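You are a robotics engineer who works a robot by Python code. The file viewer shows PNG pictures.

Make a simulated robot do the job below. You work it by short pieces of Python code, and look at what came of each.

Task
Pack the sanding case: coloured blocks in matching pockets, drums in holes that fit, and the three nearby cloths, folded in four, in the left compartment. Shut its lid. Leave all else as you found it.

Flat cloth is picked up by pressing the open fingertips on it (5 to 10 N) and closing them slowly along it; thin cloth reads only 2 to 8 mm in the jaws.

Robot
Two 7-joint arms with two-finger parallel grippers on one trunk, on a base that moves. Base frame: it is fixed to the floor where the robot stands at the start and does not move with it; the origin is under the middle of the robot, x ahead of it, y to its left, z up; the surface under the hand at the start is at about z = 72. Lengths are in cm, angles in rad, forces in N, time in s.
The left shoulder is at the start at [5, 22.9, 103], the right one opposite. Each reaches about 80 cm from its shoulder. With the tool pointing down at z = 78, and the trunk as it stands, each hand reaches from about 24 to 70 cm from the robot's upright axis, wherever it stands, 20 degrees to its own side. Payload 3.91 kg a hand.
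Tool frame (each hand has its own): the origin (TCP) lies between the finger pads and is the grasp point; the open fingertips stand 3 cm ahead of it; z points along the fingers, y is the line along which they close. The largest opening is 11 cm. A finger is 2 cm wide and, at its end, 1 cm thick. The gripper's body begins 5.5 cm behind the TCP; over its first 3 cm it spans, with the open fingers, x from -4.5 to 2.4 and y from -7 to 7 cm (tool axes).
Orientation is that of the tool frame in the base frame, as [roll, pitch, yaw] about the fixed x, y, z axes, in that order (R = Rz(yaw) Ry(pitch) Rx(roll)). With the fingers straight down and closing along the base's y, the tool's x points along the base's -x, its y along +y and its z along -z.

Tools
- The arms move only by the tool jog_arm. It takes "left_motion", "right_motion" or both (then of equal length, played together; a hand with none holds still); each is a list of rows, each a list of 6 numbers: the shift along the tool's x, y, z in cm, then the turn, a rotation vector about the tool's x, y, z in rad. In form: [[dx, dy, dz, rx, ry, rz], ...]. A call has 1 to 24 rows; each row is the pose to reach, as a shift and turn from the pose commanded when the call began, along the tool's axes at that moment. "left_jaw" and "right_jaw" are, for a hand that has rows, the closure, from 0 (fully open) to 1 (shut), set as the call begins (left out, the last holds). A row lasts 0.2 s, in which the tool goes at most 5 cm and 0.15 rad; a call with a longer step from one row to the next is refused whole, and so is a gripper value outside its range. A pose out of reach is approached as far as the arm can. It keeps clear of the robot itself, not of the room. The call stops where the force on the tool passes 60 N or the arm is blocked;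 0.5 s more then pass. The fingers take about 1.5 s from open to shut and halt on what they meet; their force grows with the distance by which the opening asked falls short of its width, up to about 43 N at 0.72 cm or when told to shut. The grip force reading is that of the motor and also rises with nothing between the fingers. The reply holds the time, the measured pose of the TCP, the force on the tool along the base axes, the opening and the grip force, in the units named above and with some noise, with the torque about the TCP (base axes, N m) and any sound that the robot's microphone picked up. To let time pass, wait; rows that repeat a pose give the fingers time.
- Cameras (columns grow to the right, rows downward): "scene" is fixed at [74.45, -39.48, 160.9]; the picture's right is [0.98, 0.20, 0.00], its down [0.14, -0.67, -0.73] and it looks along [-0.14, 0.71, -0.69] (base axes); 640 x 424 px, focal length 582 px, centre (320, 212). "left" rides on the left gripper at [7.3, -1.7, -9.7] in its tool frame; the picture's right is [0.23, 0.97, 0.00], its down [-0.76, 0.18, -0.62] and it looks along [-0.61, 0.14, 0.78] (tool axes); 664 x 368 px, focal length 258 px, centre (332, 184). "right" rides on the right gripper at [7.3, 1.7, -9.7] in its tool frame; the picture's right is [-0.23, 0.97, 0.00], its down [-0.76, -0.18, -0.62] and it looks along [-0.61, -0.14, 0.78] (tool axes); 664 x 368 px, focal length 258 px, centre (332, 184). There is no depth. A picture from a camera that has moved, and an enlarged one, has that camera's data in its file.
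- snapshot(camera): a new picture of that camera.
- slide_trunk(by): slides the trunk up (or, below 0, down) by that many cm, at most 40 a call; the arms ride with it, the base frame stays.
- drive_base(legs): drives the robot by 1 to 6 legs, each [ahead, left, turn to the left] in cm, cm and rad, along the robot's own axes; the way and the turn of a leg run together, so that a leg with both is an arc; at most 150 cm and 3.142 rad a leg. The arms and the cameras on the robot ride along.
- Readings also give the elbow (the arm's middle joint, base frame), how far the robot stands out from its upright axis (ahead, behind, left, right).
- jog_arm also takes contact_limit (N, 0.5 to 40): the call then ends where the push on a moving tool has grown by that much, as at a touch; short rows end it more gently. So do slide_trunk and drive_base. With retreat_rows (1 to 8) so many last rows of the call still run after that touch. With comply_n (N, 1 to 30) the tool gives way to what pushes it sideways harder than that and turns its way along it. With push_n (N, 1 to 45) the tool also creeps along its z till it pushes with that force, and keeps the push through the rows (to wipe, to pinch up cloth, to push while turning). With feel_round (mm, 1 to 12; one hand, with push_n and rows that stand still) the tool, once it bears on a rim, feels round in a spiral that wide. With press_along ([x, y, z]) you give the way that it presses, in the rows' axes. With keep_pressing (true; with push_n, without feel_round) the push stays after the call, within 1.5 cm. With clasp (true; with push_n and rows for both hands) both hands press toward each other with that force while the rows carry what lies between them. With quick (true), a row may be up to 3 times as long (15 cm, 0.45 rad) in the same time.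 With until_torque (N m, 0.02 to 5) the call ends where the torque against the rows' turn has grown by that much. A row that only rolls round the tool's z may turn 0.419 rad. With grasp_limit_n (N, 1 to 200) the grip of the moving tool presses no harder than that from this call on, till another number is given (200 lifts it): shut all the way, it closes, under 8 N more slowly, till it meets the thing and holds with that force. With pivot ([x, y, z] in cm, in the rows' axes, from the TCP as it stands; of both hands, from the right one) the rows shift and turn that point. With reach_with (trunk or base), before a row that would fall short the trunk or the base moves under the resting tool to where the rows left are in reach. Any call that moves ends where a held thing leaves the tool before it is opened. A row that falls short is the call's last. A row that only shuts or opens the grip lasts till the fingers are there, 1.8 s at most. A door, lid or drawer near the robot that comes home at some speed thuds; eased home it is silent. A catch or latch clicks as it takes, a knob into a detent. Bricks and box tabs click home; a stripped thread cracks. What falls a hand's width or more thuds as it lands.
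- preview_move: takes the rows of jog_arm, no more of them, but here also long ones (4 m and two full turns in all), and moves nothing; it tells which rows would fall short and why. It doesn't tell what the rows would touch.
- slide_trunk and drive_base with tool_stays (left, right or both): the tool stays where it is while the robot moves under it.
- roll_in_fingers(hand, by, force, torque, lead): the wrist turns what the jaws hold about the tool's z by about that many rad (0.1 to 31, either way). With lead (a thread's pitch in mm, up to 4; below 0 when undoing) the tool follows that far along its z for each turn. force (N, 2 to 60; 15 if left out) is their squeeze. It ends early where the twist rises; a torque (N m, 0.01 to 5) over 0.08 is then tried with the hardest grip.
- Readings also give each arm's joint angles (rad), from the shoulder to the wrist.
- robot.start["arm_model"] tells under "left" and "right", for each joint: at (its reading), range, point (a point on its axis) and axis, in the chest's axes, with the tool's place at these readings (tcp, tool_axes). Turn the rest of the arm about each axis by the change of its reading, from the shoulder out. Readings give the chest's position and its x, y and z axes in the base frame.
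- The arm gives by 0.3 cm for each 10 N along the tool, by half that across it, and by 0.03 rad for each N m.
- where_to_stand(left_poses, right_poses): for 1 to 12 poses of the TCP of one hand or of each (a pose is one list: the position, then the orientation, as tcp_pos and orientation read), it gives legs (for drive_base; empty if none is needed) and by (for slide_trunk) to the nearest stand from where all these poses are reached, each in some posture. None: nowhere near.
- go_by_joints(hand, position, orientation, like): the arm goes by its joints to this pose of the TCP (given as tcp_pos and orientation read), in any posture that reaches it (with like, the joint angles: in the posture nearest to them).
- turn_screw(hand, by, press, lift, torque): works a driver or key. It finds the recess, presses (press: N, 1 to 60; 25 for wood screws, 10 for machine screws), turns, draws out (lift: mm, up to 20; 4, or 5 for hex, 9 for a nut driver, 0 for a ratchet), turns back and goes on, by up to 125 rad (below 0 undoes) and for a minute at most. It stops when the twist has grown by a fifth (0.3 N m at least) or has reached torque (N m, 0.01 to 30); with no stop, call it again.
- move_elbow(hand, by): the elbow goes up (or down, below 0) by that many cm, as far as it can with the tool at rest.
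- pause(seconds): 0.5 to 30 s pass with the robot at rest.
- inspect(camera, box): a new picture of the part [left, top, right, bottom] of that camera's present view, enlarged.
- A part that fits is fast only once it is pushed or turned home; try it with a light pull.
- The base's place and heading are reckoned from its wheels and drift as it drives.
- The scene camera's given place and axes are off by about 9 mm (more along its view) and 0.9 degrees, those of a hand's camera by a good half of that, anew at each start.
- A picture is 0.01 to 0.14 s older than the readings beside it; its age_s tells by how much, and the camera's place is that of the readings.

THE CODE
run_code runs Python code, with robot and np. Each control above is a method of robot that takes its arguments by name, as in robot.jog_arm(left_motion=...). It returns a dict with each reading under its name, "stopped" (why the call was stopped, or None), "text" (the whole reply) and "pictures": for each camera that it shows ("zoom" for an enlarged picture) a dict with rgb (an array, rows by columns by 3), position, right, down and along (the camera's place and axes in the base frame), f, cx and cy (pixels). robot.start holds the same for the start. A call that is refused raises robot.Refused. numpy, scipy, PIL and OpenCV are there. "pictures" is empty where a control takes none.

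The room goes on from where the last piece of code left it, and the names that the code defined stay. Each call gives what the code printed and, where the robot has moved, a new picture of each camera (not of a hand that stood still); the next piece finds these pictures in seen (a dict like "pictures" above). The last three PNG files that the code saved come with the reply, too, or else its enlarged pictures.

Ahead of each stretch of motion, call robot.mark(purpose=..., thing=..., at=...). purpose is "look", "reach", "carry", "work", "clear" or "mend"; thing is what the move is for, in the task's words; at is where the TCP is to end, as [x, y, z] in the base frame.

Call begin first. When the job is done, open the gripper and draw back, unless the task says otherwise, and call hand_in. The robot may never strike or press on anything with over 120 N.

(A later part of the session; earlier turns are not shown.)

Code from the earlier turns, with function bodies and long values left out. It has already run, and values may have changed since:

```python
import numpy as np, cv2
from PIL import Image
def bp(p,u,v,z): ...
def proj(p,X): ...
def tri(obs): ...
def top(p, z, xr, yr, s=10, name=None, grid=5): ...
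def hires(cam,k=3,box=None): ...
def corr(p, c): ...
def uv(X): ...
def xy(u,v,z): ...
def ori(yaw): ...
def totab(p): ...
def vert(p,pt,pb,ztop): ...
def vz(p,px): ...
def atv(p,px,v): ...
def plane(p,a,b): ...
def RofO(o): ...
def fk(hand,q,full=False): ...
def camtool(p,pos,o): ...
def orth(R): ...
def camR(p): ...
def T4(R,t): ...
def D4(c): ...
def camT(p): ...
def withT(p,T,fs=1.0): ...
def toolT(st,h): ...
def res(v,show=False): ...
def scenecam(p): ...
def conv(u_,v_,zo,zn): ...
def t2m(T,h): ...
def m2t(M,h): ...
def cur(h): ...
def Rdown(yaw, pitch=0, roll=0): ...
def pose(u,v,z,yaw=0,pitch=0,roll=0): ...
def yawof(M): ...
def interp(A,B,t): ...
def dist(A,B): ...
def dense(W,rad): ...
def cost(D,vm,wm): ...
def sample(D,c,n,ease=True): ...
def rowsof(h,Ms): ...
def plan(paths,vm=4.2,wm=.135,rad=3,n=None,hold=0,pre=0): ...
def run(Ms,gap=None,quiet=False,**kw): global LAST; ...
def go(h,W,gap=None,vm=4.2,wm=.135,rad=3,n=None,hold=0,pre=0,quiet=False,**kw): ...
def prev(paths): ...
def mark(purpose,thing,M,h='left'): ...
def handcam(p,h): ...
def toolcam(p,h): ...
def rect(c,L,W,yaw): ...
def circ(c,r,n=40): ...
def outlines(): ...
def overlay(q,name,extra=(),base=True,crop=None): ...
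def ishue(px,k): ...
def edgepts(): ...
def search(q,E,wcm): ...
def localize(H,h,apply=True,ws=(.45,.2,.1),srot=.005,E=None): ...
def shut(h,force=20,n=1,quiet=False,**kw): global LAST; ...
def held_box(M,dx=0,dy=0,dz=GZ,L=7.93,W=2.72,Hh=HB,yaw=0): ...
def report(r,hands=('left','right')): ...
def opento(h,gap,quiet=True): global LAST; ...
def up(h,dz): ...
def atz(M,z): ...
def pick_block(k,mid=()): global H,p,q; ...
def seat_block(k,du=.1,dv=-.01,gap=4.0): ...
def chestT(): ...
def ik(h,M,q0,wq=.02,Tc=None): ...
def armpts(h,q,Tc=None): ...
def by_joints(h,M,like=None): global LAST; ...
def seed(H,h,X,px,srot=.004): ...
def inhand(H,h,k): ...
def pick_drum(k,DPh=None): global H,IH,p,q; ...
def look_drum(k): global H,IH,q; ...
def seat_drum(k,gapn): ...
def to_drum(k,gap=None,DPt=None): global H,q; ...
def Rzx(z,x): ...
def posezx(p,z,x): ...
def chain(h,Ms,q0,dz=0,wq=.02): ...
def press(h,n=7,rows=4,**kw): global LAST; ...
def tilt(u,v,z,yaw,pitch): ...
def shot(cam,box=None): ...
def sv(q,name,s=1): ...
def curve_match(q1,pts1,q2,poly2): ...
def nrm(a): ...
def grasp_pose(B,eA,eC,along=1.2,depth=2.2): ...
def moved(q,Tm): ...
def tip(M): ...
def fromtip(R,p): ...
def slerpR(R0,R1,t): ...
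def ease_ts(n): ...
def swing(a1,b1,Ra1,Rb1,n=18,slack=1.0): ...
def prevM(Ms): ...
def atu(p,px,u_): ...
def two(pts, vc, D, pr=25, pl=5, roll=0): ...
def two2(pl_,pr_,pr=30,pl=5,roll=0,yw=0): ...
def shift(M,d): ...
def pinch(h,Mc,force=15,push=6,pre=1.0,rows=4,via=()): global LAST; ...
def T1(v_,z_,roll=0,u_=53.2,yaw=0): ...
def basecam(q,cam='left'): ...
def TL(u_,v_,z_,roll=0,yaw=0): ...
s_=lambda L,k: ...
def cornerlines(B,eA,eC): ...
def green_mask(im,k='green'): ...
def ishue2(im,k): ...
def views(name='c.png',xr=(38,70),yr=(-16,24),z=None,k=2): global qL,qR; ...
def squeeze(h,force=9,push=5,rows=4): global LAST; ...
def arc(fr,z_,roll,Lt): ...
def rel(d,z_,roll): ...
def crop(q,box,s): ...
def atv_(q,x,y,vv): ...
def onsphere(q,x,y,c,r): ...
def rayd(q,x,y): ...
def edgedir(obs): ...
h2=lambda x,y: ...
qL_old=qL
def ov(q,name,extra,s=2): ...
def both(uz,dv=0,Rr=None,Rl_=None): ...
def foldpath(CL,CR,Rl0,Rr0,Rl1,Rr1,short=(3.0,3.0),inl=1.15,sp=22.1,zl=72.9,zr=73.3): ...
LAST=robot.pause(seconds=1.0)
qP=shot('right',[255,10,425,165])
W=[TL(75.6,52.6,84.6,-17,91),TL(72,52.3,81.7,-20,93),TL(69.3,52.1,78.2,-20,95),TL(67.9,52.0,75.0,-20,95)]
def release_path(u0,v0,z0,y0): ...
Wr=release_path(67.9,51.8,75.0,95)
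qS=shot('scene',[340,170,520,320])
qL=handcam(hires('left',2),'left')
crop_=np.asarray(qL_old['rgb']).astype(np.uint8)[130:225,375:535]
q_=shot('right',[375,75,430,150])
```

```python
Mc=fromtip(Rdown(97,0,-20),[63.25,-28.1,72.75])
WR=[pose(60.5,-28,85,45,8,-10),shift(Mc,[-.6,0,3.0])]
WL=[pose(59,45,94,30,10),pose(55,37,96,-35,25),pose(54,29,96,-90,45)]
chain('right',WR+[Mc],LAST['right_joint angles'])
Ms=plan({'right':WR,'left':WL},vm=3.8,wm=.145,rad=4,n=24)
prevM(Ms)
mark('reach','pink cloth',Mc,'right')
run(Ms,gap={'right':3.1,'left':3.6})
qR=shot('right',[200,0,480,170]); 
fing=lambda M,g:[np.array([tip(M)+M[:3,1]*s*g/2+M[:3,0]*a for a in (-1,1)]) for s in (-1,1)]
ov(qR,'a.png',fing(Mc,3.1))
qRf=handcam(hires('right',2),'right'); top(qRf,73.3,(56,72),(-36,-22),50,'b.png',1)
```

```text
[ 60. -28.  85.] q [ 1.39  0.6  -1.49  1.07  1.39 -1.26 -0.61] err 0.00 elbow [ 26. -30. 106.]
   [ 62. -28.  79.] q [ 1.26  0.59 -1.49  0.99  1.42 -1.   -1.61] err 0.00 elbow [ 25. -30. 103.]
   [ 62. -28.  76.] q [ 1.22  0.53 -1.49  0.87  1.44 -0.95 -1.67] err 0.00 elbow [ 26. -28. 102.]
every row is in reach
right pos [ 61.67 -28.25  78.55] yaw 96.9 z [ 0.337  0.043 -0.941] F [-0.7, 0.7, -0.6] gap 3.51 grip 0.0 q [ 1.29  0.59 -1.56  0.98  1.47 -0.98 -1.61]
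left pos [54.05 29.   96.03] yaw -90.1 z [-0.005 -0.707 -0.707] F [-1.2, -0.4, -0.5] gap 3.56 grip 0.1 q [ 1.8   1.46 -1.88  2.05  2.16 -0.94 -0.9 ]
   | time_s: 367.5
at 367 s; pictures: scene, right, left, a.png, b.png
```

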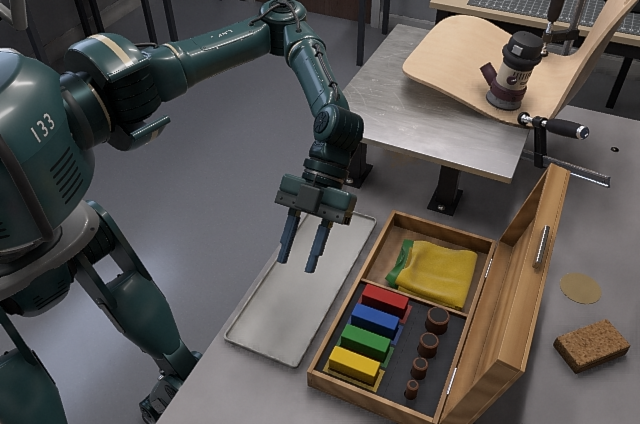

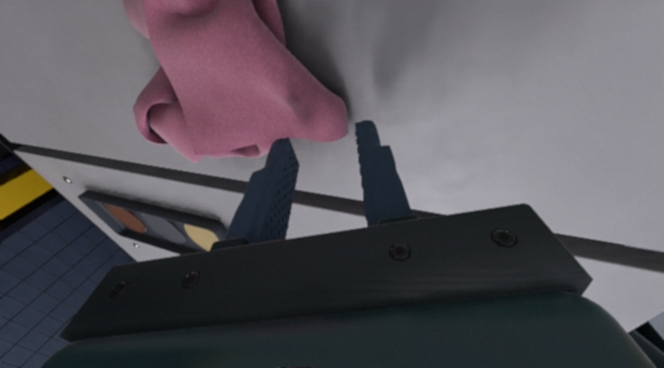

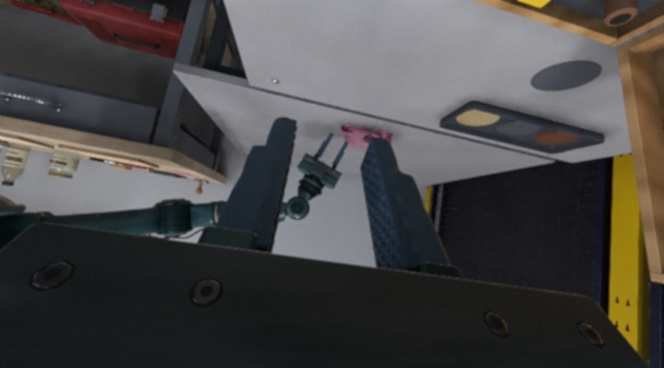

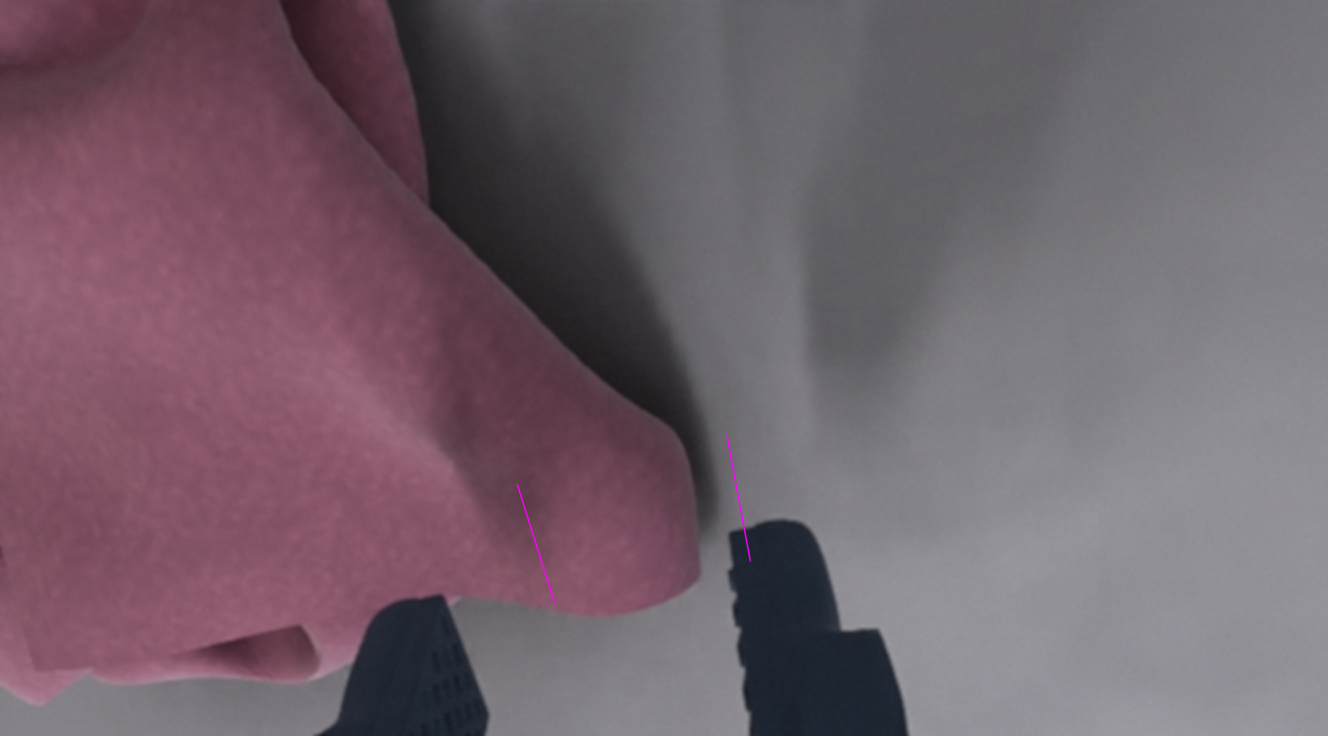

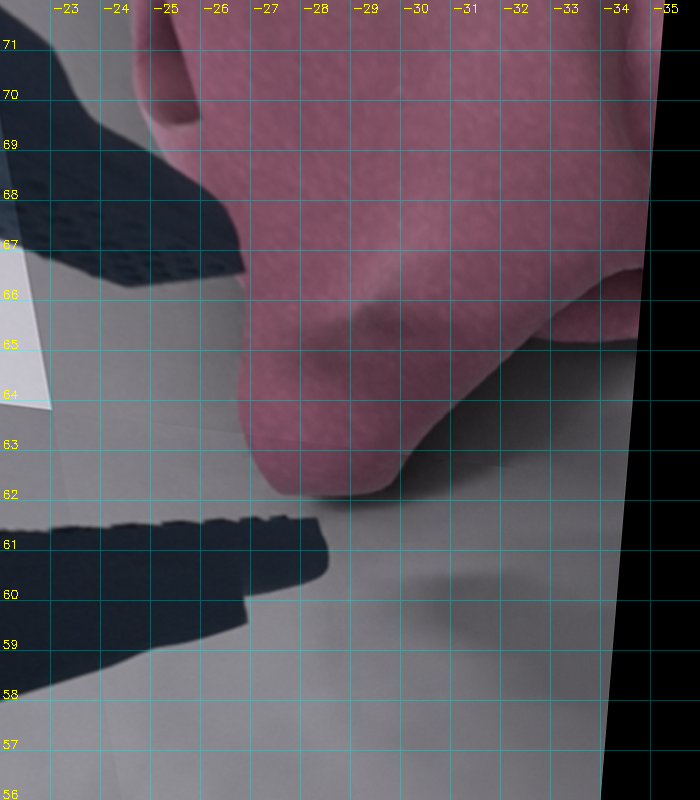

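```python
print(LAST['right_finger_gap'])
Mc=fromtip(Rdown(95,0,-20),[63.3,-28.4,72.95])
go('right',[Mc],vm=1.5,contact_limit=4)
sv(shot('right',[200,20,480,190]),'a.png',2)
LAST=robot.jog_arm(right_motion=[[0,0,d_,0,0,0] for d_ in (.05,.15,.25,.35,.4,.4)],right_jaw=1.0,grasp_limit_n=7);report(LAST,['right'])
LAST=robot.pause(seconds=.6);report(LAST,['right'])
sv(shot('right',[200,20,480,190]),'b.png',2)
```

```text
3.51
right pos [ 62.22 -28.44  75.72] yaw 95.0 z [ 0.34   0.029 -0.94 ] F [0.1, 0.1, -0.1] gap 3.07 grip 0.1 q [ 1.24  0.53 -1.55  0.88  1.46 -0.93 -1.62]
   | time_s: 369.3
right pos [ 62.42 -28.41  75.39] yaw 95.0 z [ 0.34   0.029 -0.94 ] F [-0.1, 0.0, -0.1] gap 0.88 grip 5.8 q [ 1.24  0.52 -1.55  0.85  1.47 -0.93 -1.63]
   | time_s: 372.2
right pos [ 62.41 -28.42  75.39] yaw 95.0 z [ 0.34   0.029 -0.94 ] F [-0.2, 0.0, 0.0] gap 0.88 grip 5.5 q [ 1.24  0.52 -1.55  0.85  1.47 -0.93 -1.63]
   | time_s: 372.8
at 373 s; pictures: scene, right, a.png, b.png
```

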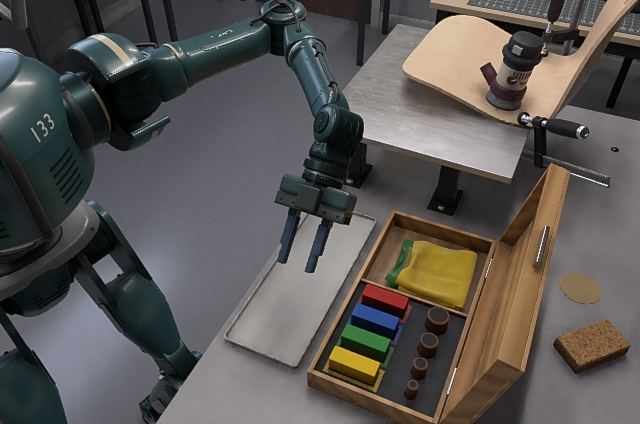

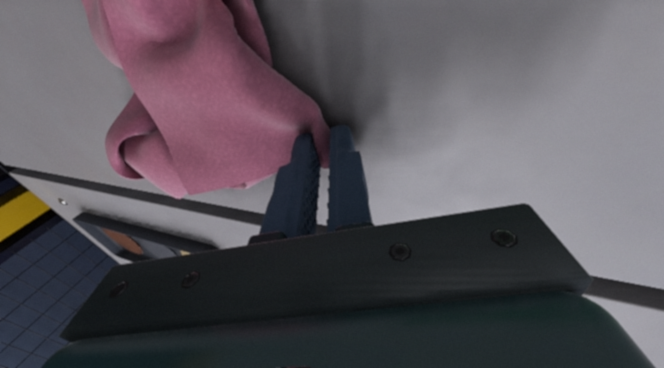

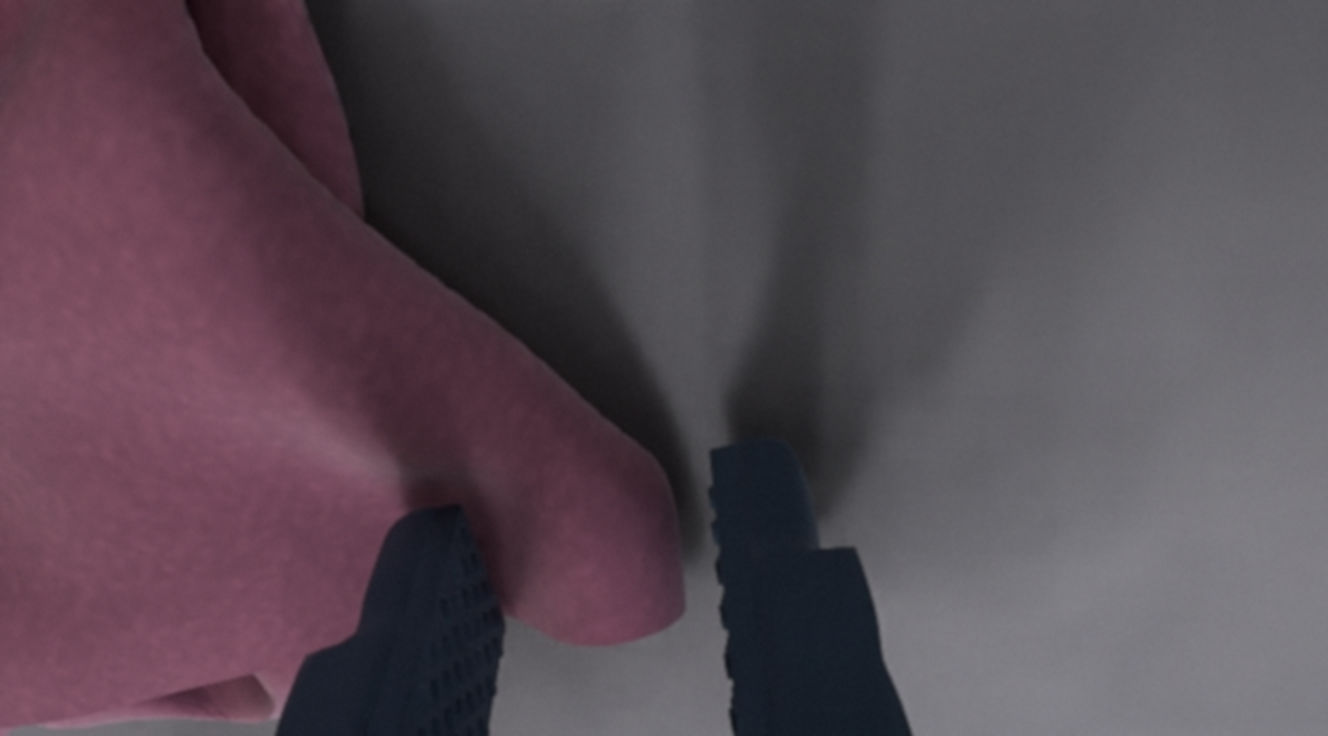

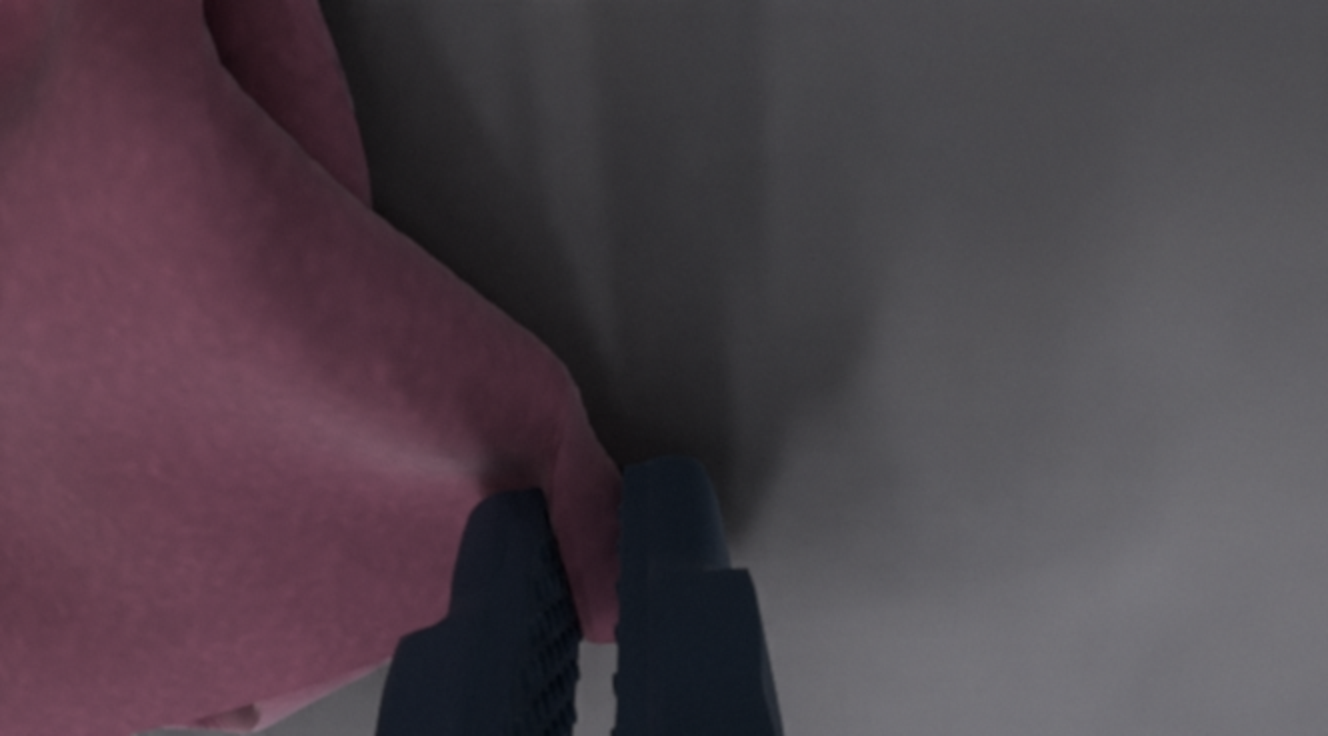

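```python
shut('right',10)
WR=[TL(63.2,-28.6,80,-18,95),TL(62,-27,92,-12,93),TL(58,-16,104,-5,91),TL(53,2,107,0,90)]
chain('right',WR,LAST['right_joint angles'])
mark('carry','pink cloth',WR[-1],'right')
go('right',WR,vm=3.2,wm=.1,rad=6)
LAST=robot.pause(seconds=1.5)
qS=shot('scene',[130,250,330,424]); sv(qS,'a.png',2)
qL=shot('left',[215,45,425,255]); sv(qL,'b.png',2)
qR=shot('right',[200,0,440,160]); sv(qR,'c.png',2)
```

```text
right pos [ 62.41 -28.42  75.41] yaw 95.0 z [ 0.342  0.029 -0.939] F [-0.1, 0.1, 0.5] gap 0.23 grip 43.2 q [ 1.24  0.52 -1.55  0.85  1.47 -0.93 -1.63]
   | time_s: 373.7
   [ 62. -29.  83.] q [ 1.37  0.59 -1.54  0.98  1.48 -1.09 -1.58] err 0.00 elbow [ 26. -30. 106.]
   [ 61. -27.  95.] q [ 1.59  0.58 -1.53  1.04  1.54 -1.42 -1.48] err 0.00 elbow [ 27. -30. 112.]
   [ 58. -16. 107.] q [ 1.81  0.47 -1.49  1.2   1.67 -1.74 -1.14] err 0.00 elbow [ 28. -27. 118.]
   [ 53.   2. 110.] q [ 1.89  0.18 -1.45  1.32  1.84 -1.81 -0.69] err 0.00 elbow [ 32. -19. 121.]
right pos [ 52.9    2.04 109.97] yaw 89.8 z [ 0.006 -0.001 -1.   ] F [0.2, -0.2, -0.2] gap 0.26 grip 10.7 q [ 1.88  0.18 -1.44  1.34  1.83 -1.82 -0.67]
   | time_s: 378.0
at 381 s; pictures: scene, right, a.png, b.png, c.png
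```

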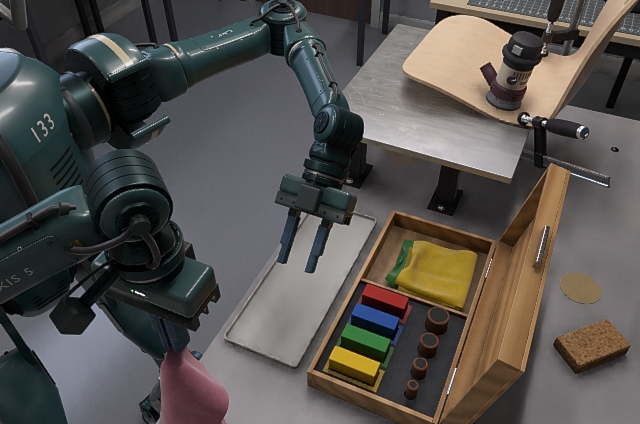

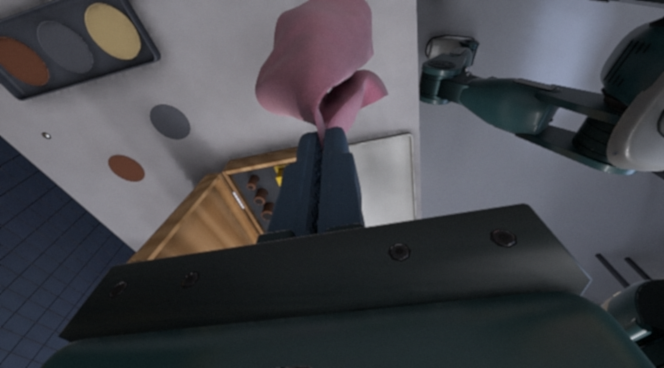

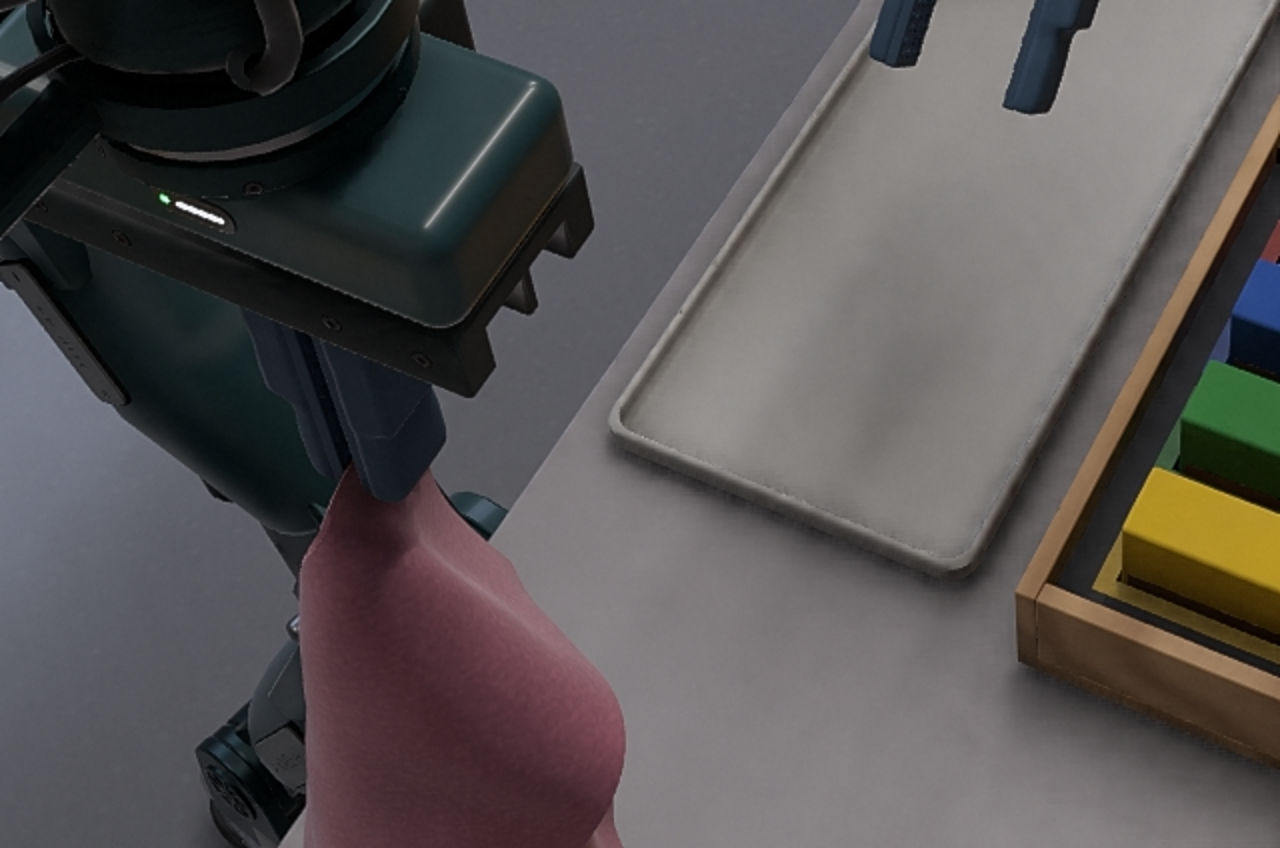

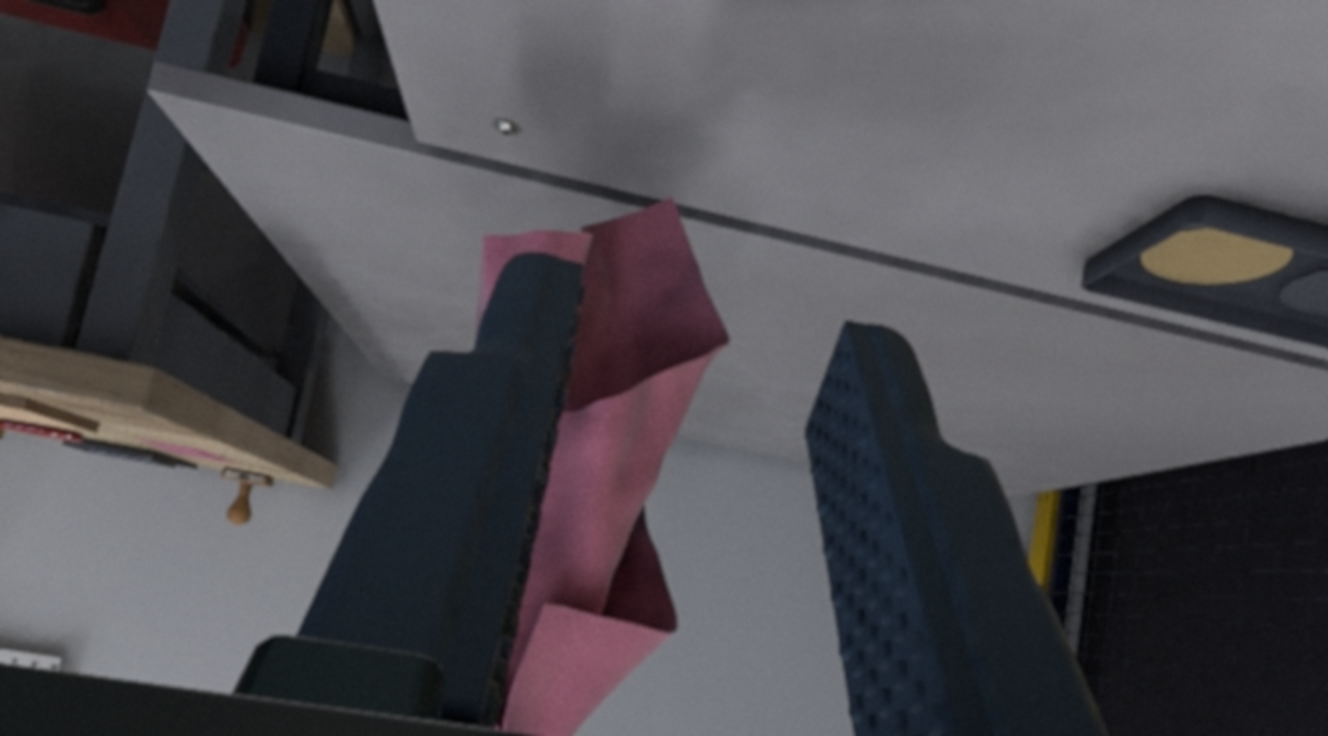

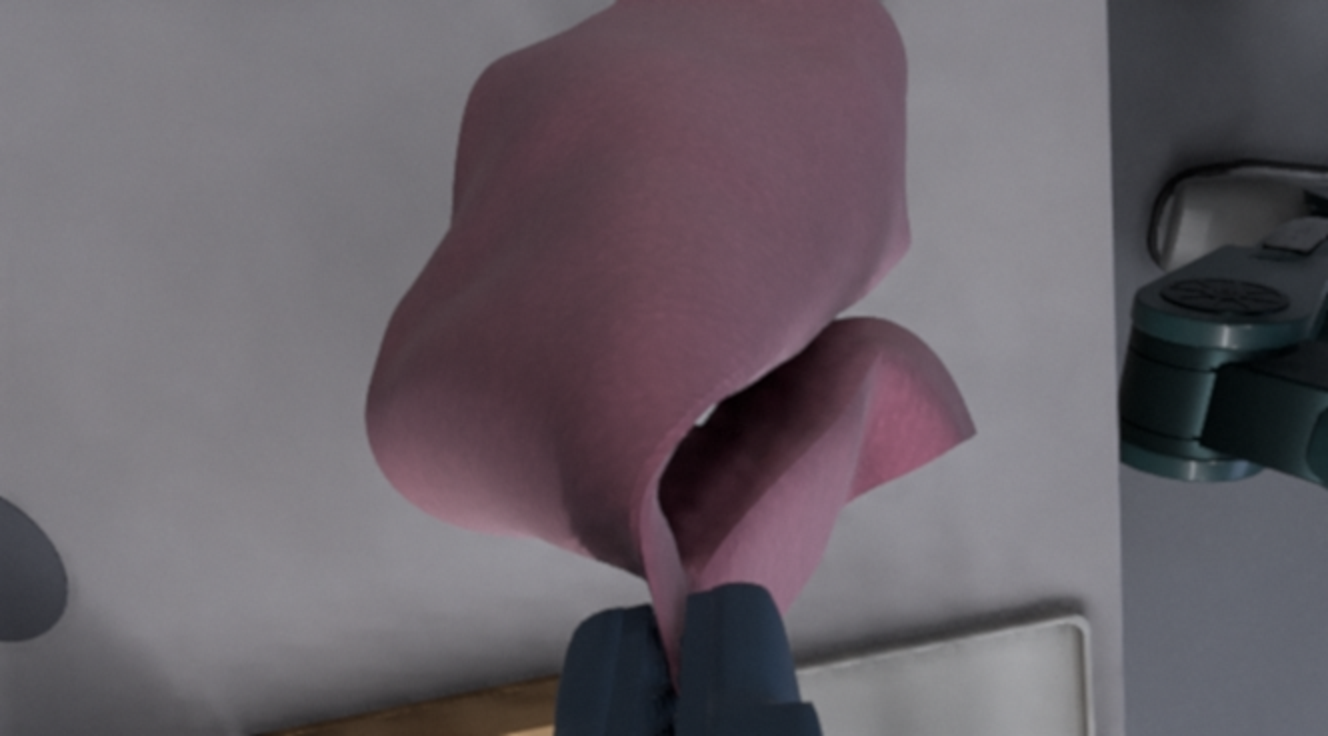

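```python
A=tip(cur('right'))
print(tri([(qL,484/2,237/2),(qR,975/2,433/2)]))
for r_ in (10,11,12,13): print(r_,onsphere(qL,548/2,603/2,A,r_))
for r_ in (27,28,29): print(r_,onsphere(qL,672/2,200/2,A,r_),onsphere(qL,484/2,237/2,A,r_))
qL=shot('left',[265,85,375,265]); sv(qL,'b.png',2)
qL1=shot('left',[265,85,365,165]); sv(qL1,'a.png',2)
qR=shot('right',[270,30,410,130]); sv(qR,'c.png',2)
```

```text
(array([47.427,  7.801, 86.242]), [0.6371519683582385, 0.6371519683582375])
10 [array([52.6,  7. , 98.3]), array([52.6, -3.5, 98.6])]
11 [array([52.6,  8.7, 98.3]), array([52.6, -5.2, 98.7])]
12 [array([52.6, 10.2, 98.2]), array([52.6, -6.7, 98.7])]
13 [array([52.6, 11.6, 98.2]), array([52.6, -8.1, 98.7])]
27 [array([53.5, 23.1, 90.1]), array([54.7,  0.7, 80. ])] [array([50.5, 24.4, 92.1]), array([46.2, -4.7, 81.7])]
28 [array([53.4, 25. , 91. ]), array([54.8, -1.2, 79.2])] [array([50.7, 26. , 92.7]), array([46. , -6.3, 81.1])]
29 [array([53.3, 26.7, 91.7]), array([54.8, -2.9, 78.4])] [array([50.9, 27.4, 93.2]), array([45.8, -7.8, 80.6])]
at 383 s; pictures: b.png, a.png, c.png
```

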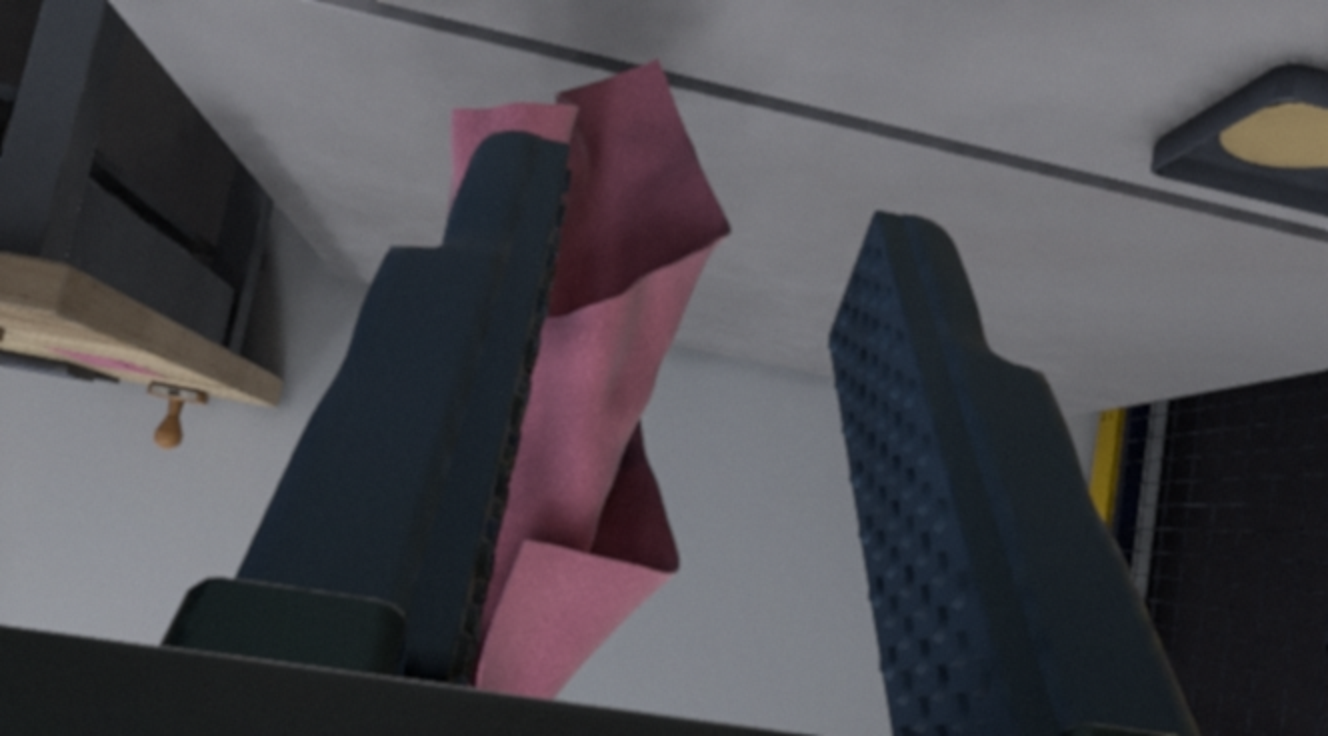

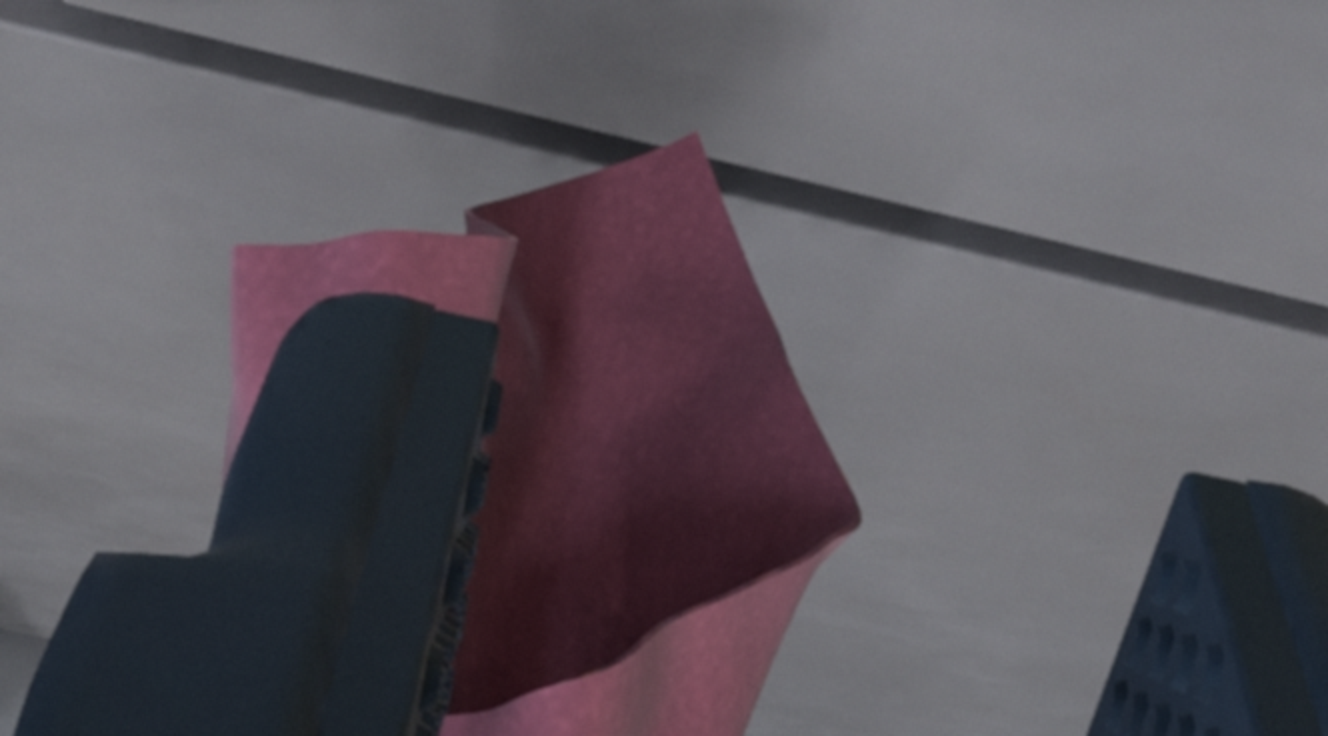

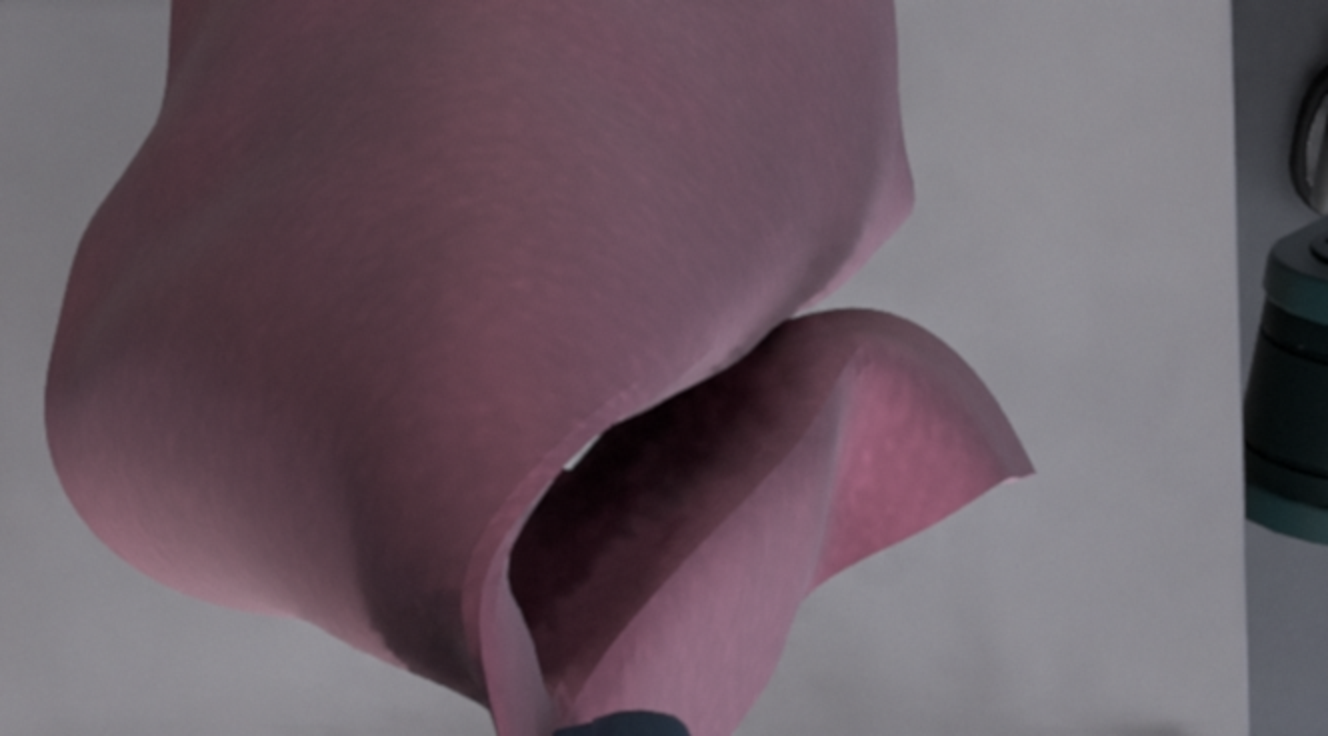

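```python
qS=shot('scene',[150,330,250,424])
o=np.array(qL['position']);d=rayd(qL,523/2,541/2)
ray_pts=[o+d*t for t in np.arange(26,42,1.)]
im=cv2.resize(np.asarray(qS['rgb']).astype(np.uint8),None,fx=2,fy=2,interpolation=cv2.INTER_CUBIC)
for p_ in ray_pts:
    x,y=(proj(qS,p_[None])[0]*2).astype(int);cv2.circle(im,(int(x),int(y)),2,(0,255,0),-1);cv2.putText(im,'%.0f'%p_[1],(int(x)+4,int(y)),cv2.FONT_HERSHEY_SIMPLEX,.4,(0,255,0),1)
d2=rayd(qL,678/2,570/2)
for t in np.arange(26,46,2.):
    p_=o+d2*t;x,y=(proj(qS,p_[None])[0]*2).astype(int);cv2.circle(im,(int(x),int(y)),2,(0,255,255),-1);cv2.putText(im,'%.0f'%p_[1],(int(x)+4,int(y)),cv2.FONT_HERSHEY_SIMPLEX,.4,(0,255,255),1)
Image.fromarray(im).save('a.png')
q_=shot('left',[275,195,365,262]); sv(q_,'b.png',2)
```

```text
at 383 s; pictures: a.png, b.png
```

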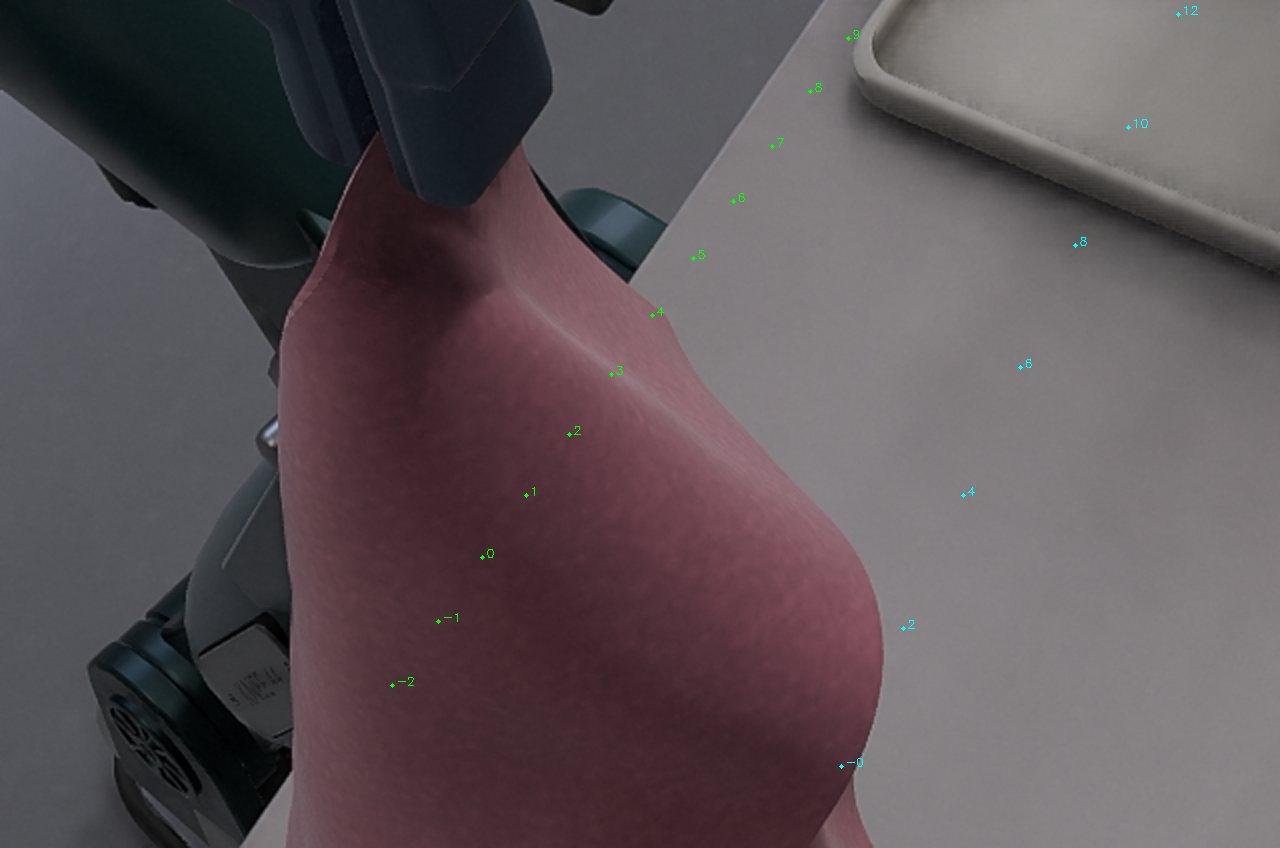

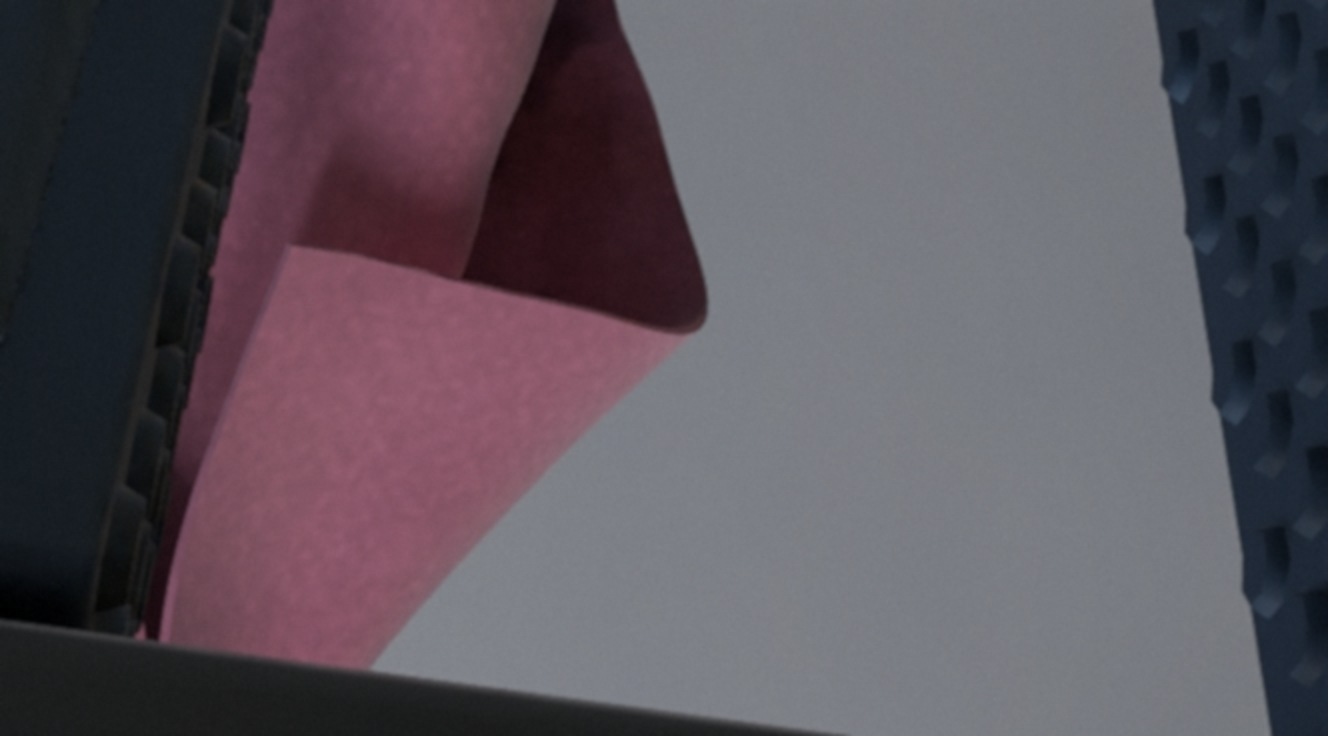

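```python
qL_b=qL1; qR_b=qR; MR_b=cur('right')
print(tri([(qL1,234/2,246/2),(qR,1035/2,470/2)]))
Mr=TL(55.5,4,112.5,0,20)
chain('right',[Mr],LAST['right_joint angles'])
mark('carry','pink cloth',Mr,'right')
go('right',[Mr],vm=2,wm=.10)
LAST=robot.pause(seconds=2.0)
qS=shot('scene',[150,300,310,424]); sv(qS,'a.png',2)
qL=shot('left',[230,65,410,235]); sv(qL,'b.png',2)
qR=shot('right',[200,0,440,160]); sv(qR,'c.png',2)
```

```text
(array([47.218,  7.845, 86.187]), [0.7853819100672497, 0.7853819100672471])
   [ 56.   4. 116.] q [ 2.03  0.02 -1.51  1.02  1.93 -1.86  0.4 ] err 0.00 elbow [ 33. -14. 125.]
right pos [ 55.52   4.07 115.55] yaw 20.1 z [-0.002 -0.002 -1.   ] F [0.5, -0.5, 0.0] gap 0.26 grip 10.6 q [ 2.03  0.02 -1.51  1.01  1.93 -1.87  0.4 ]
   | time_s: 385.7
at 388 s; pictures: scene, right, a.png, b.png, c.png
```

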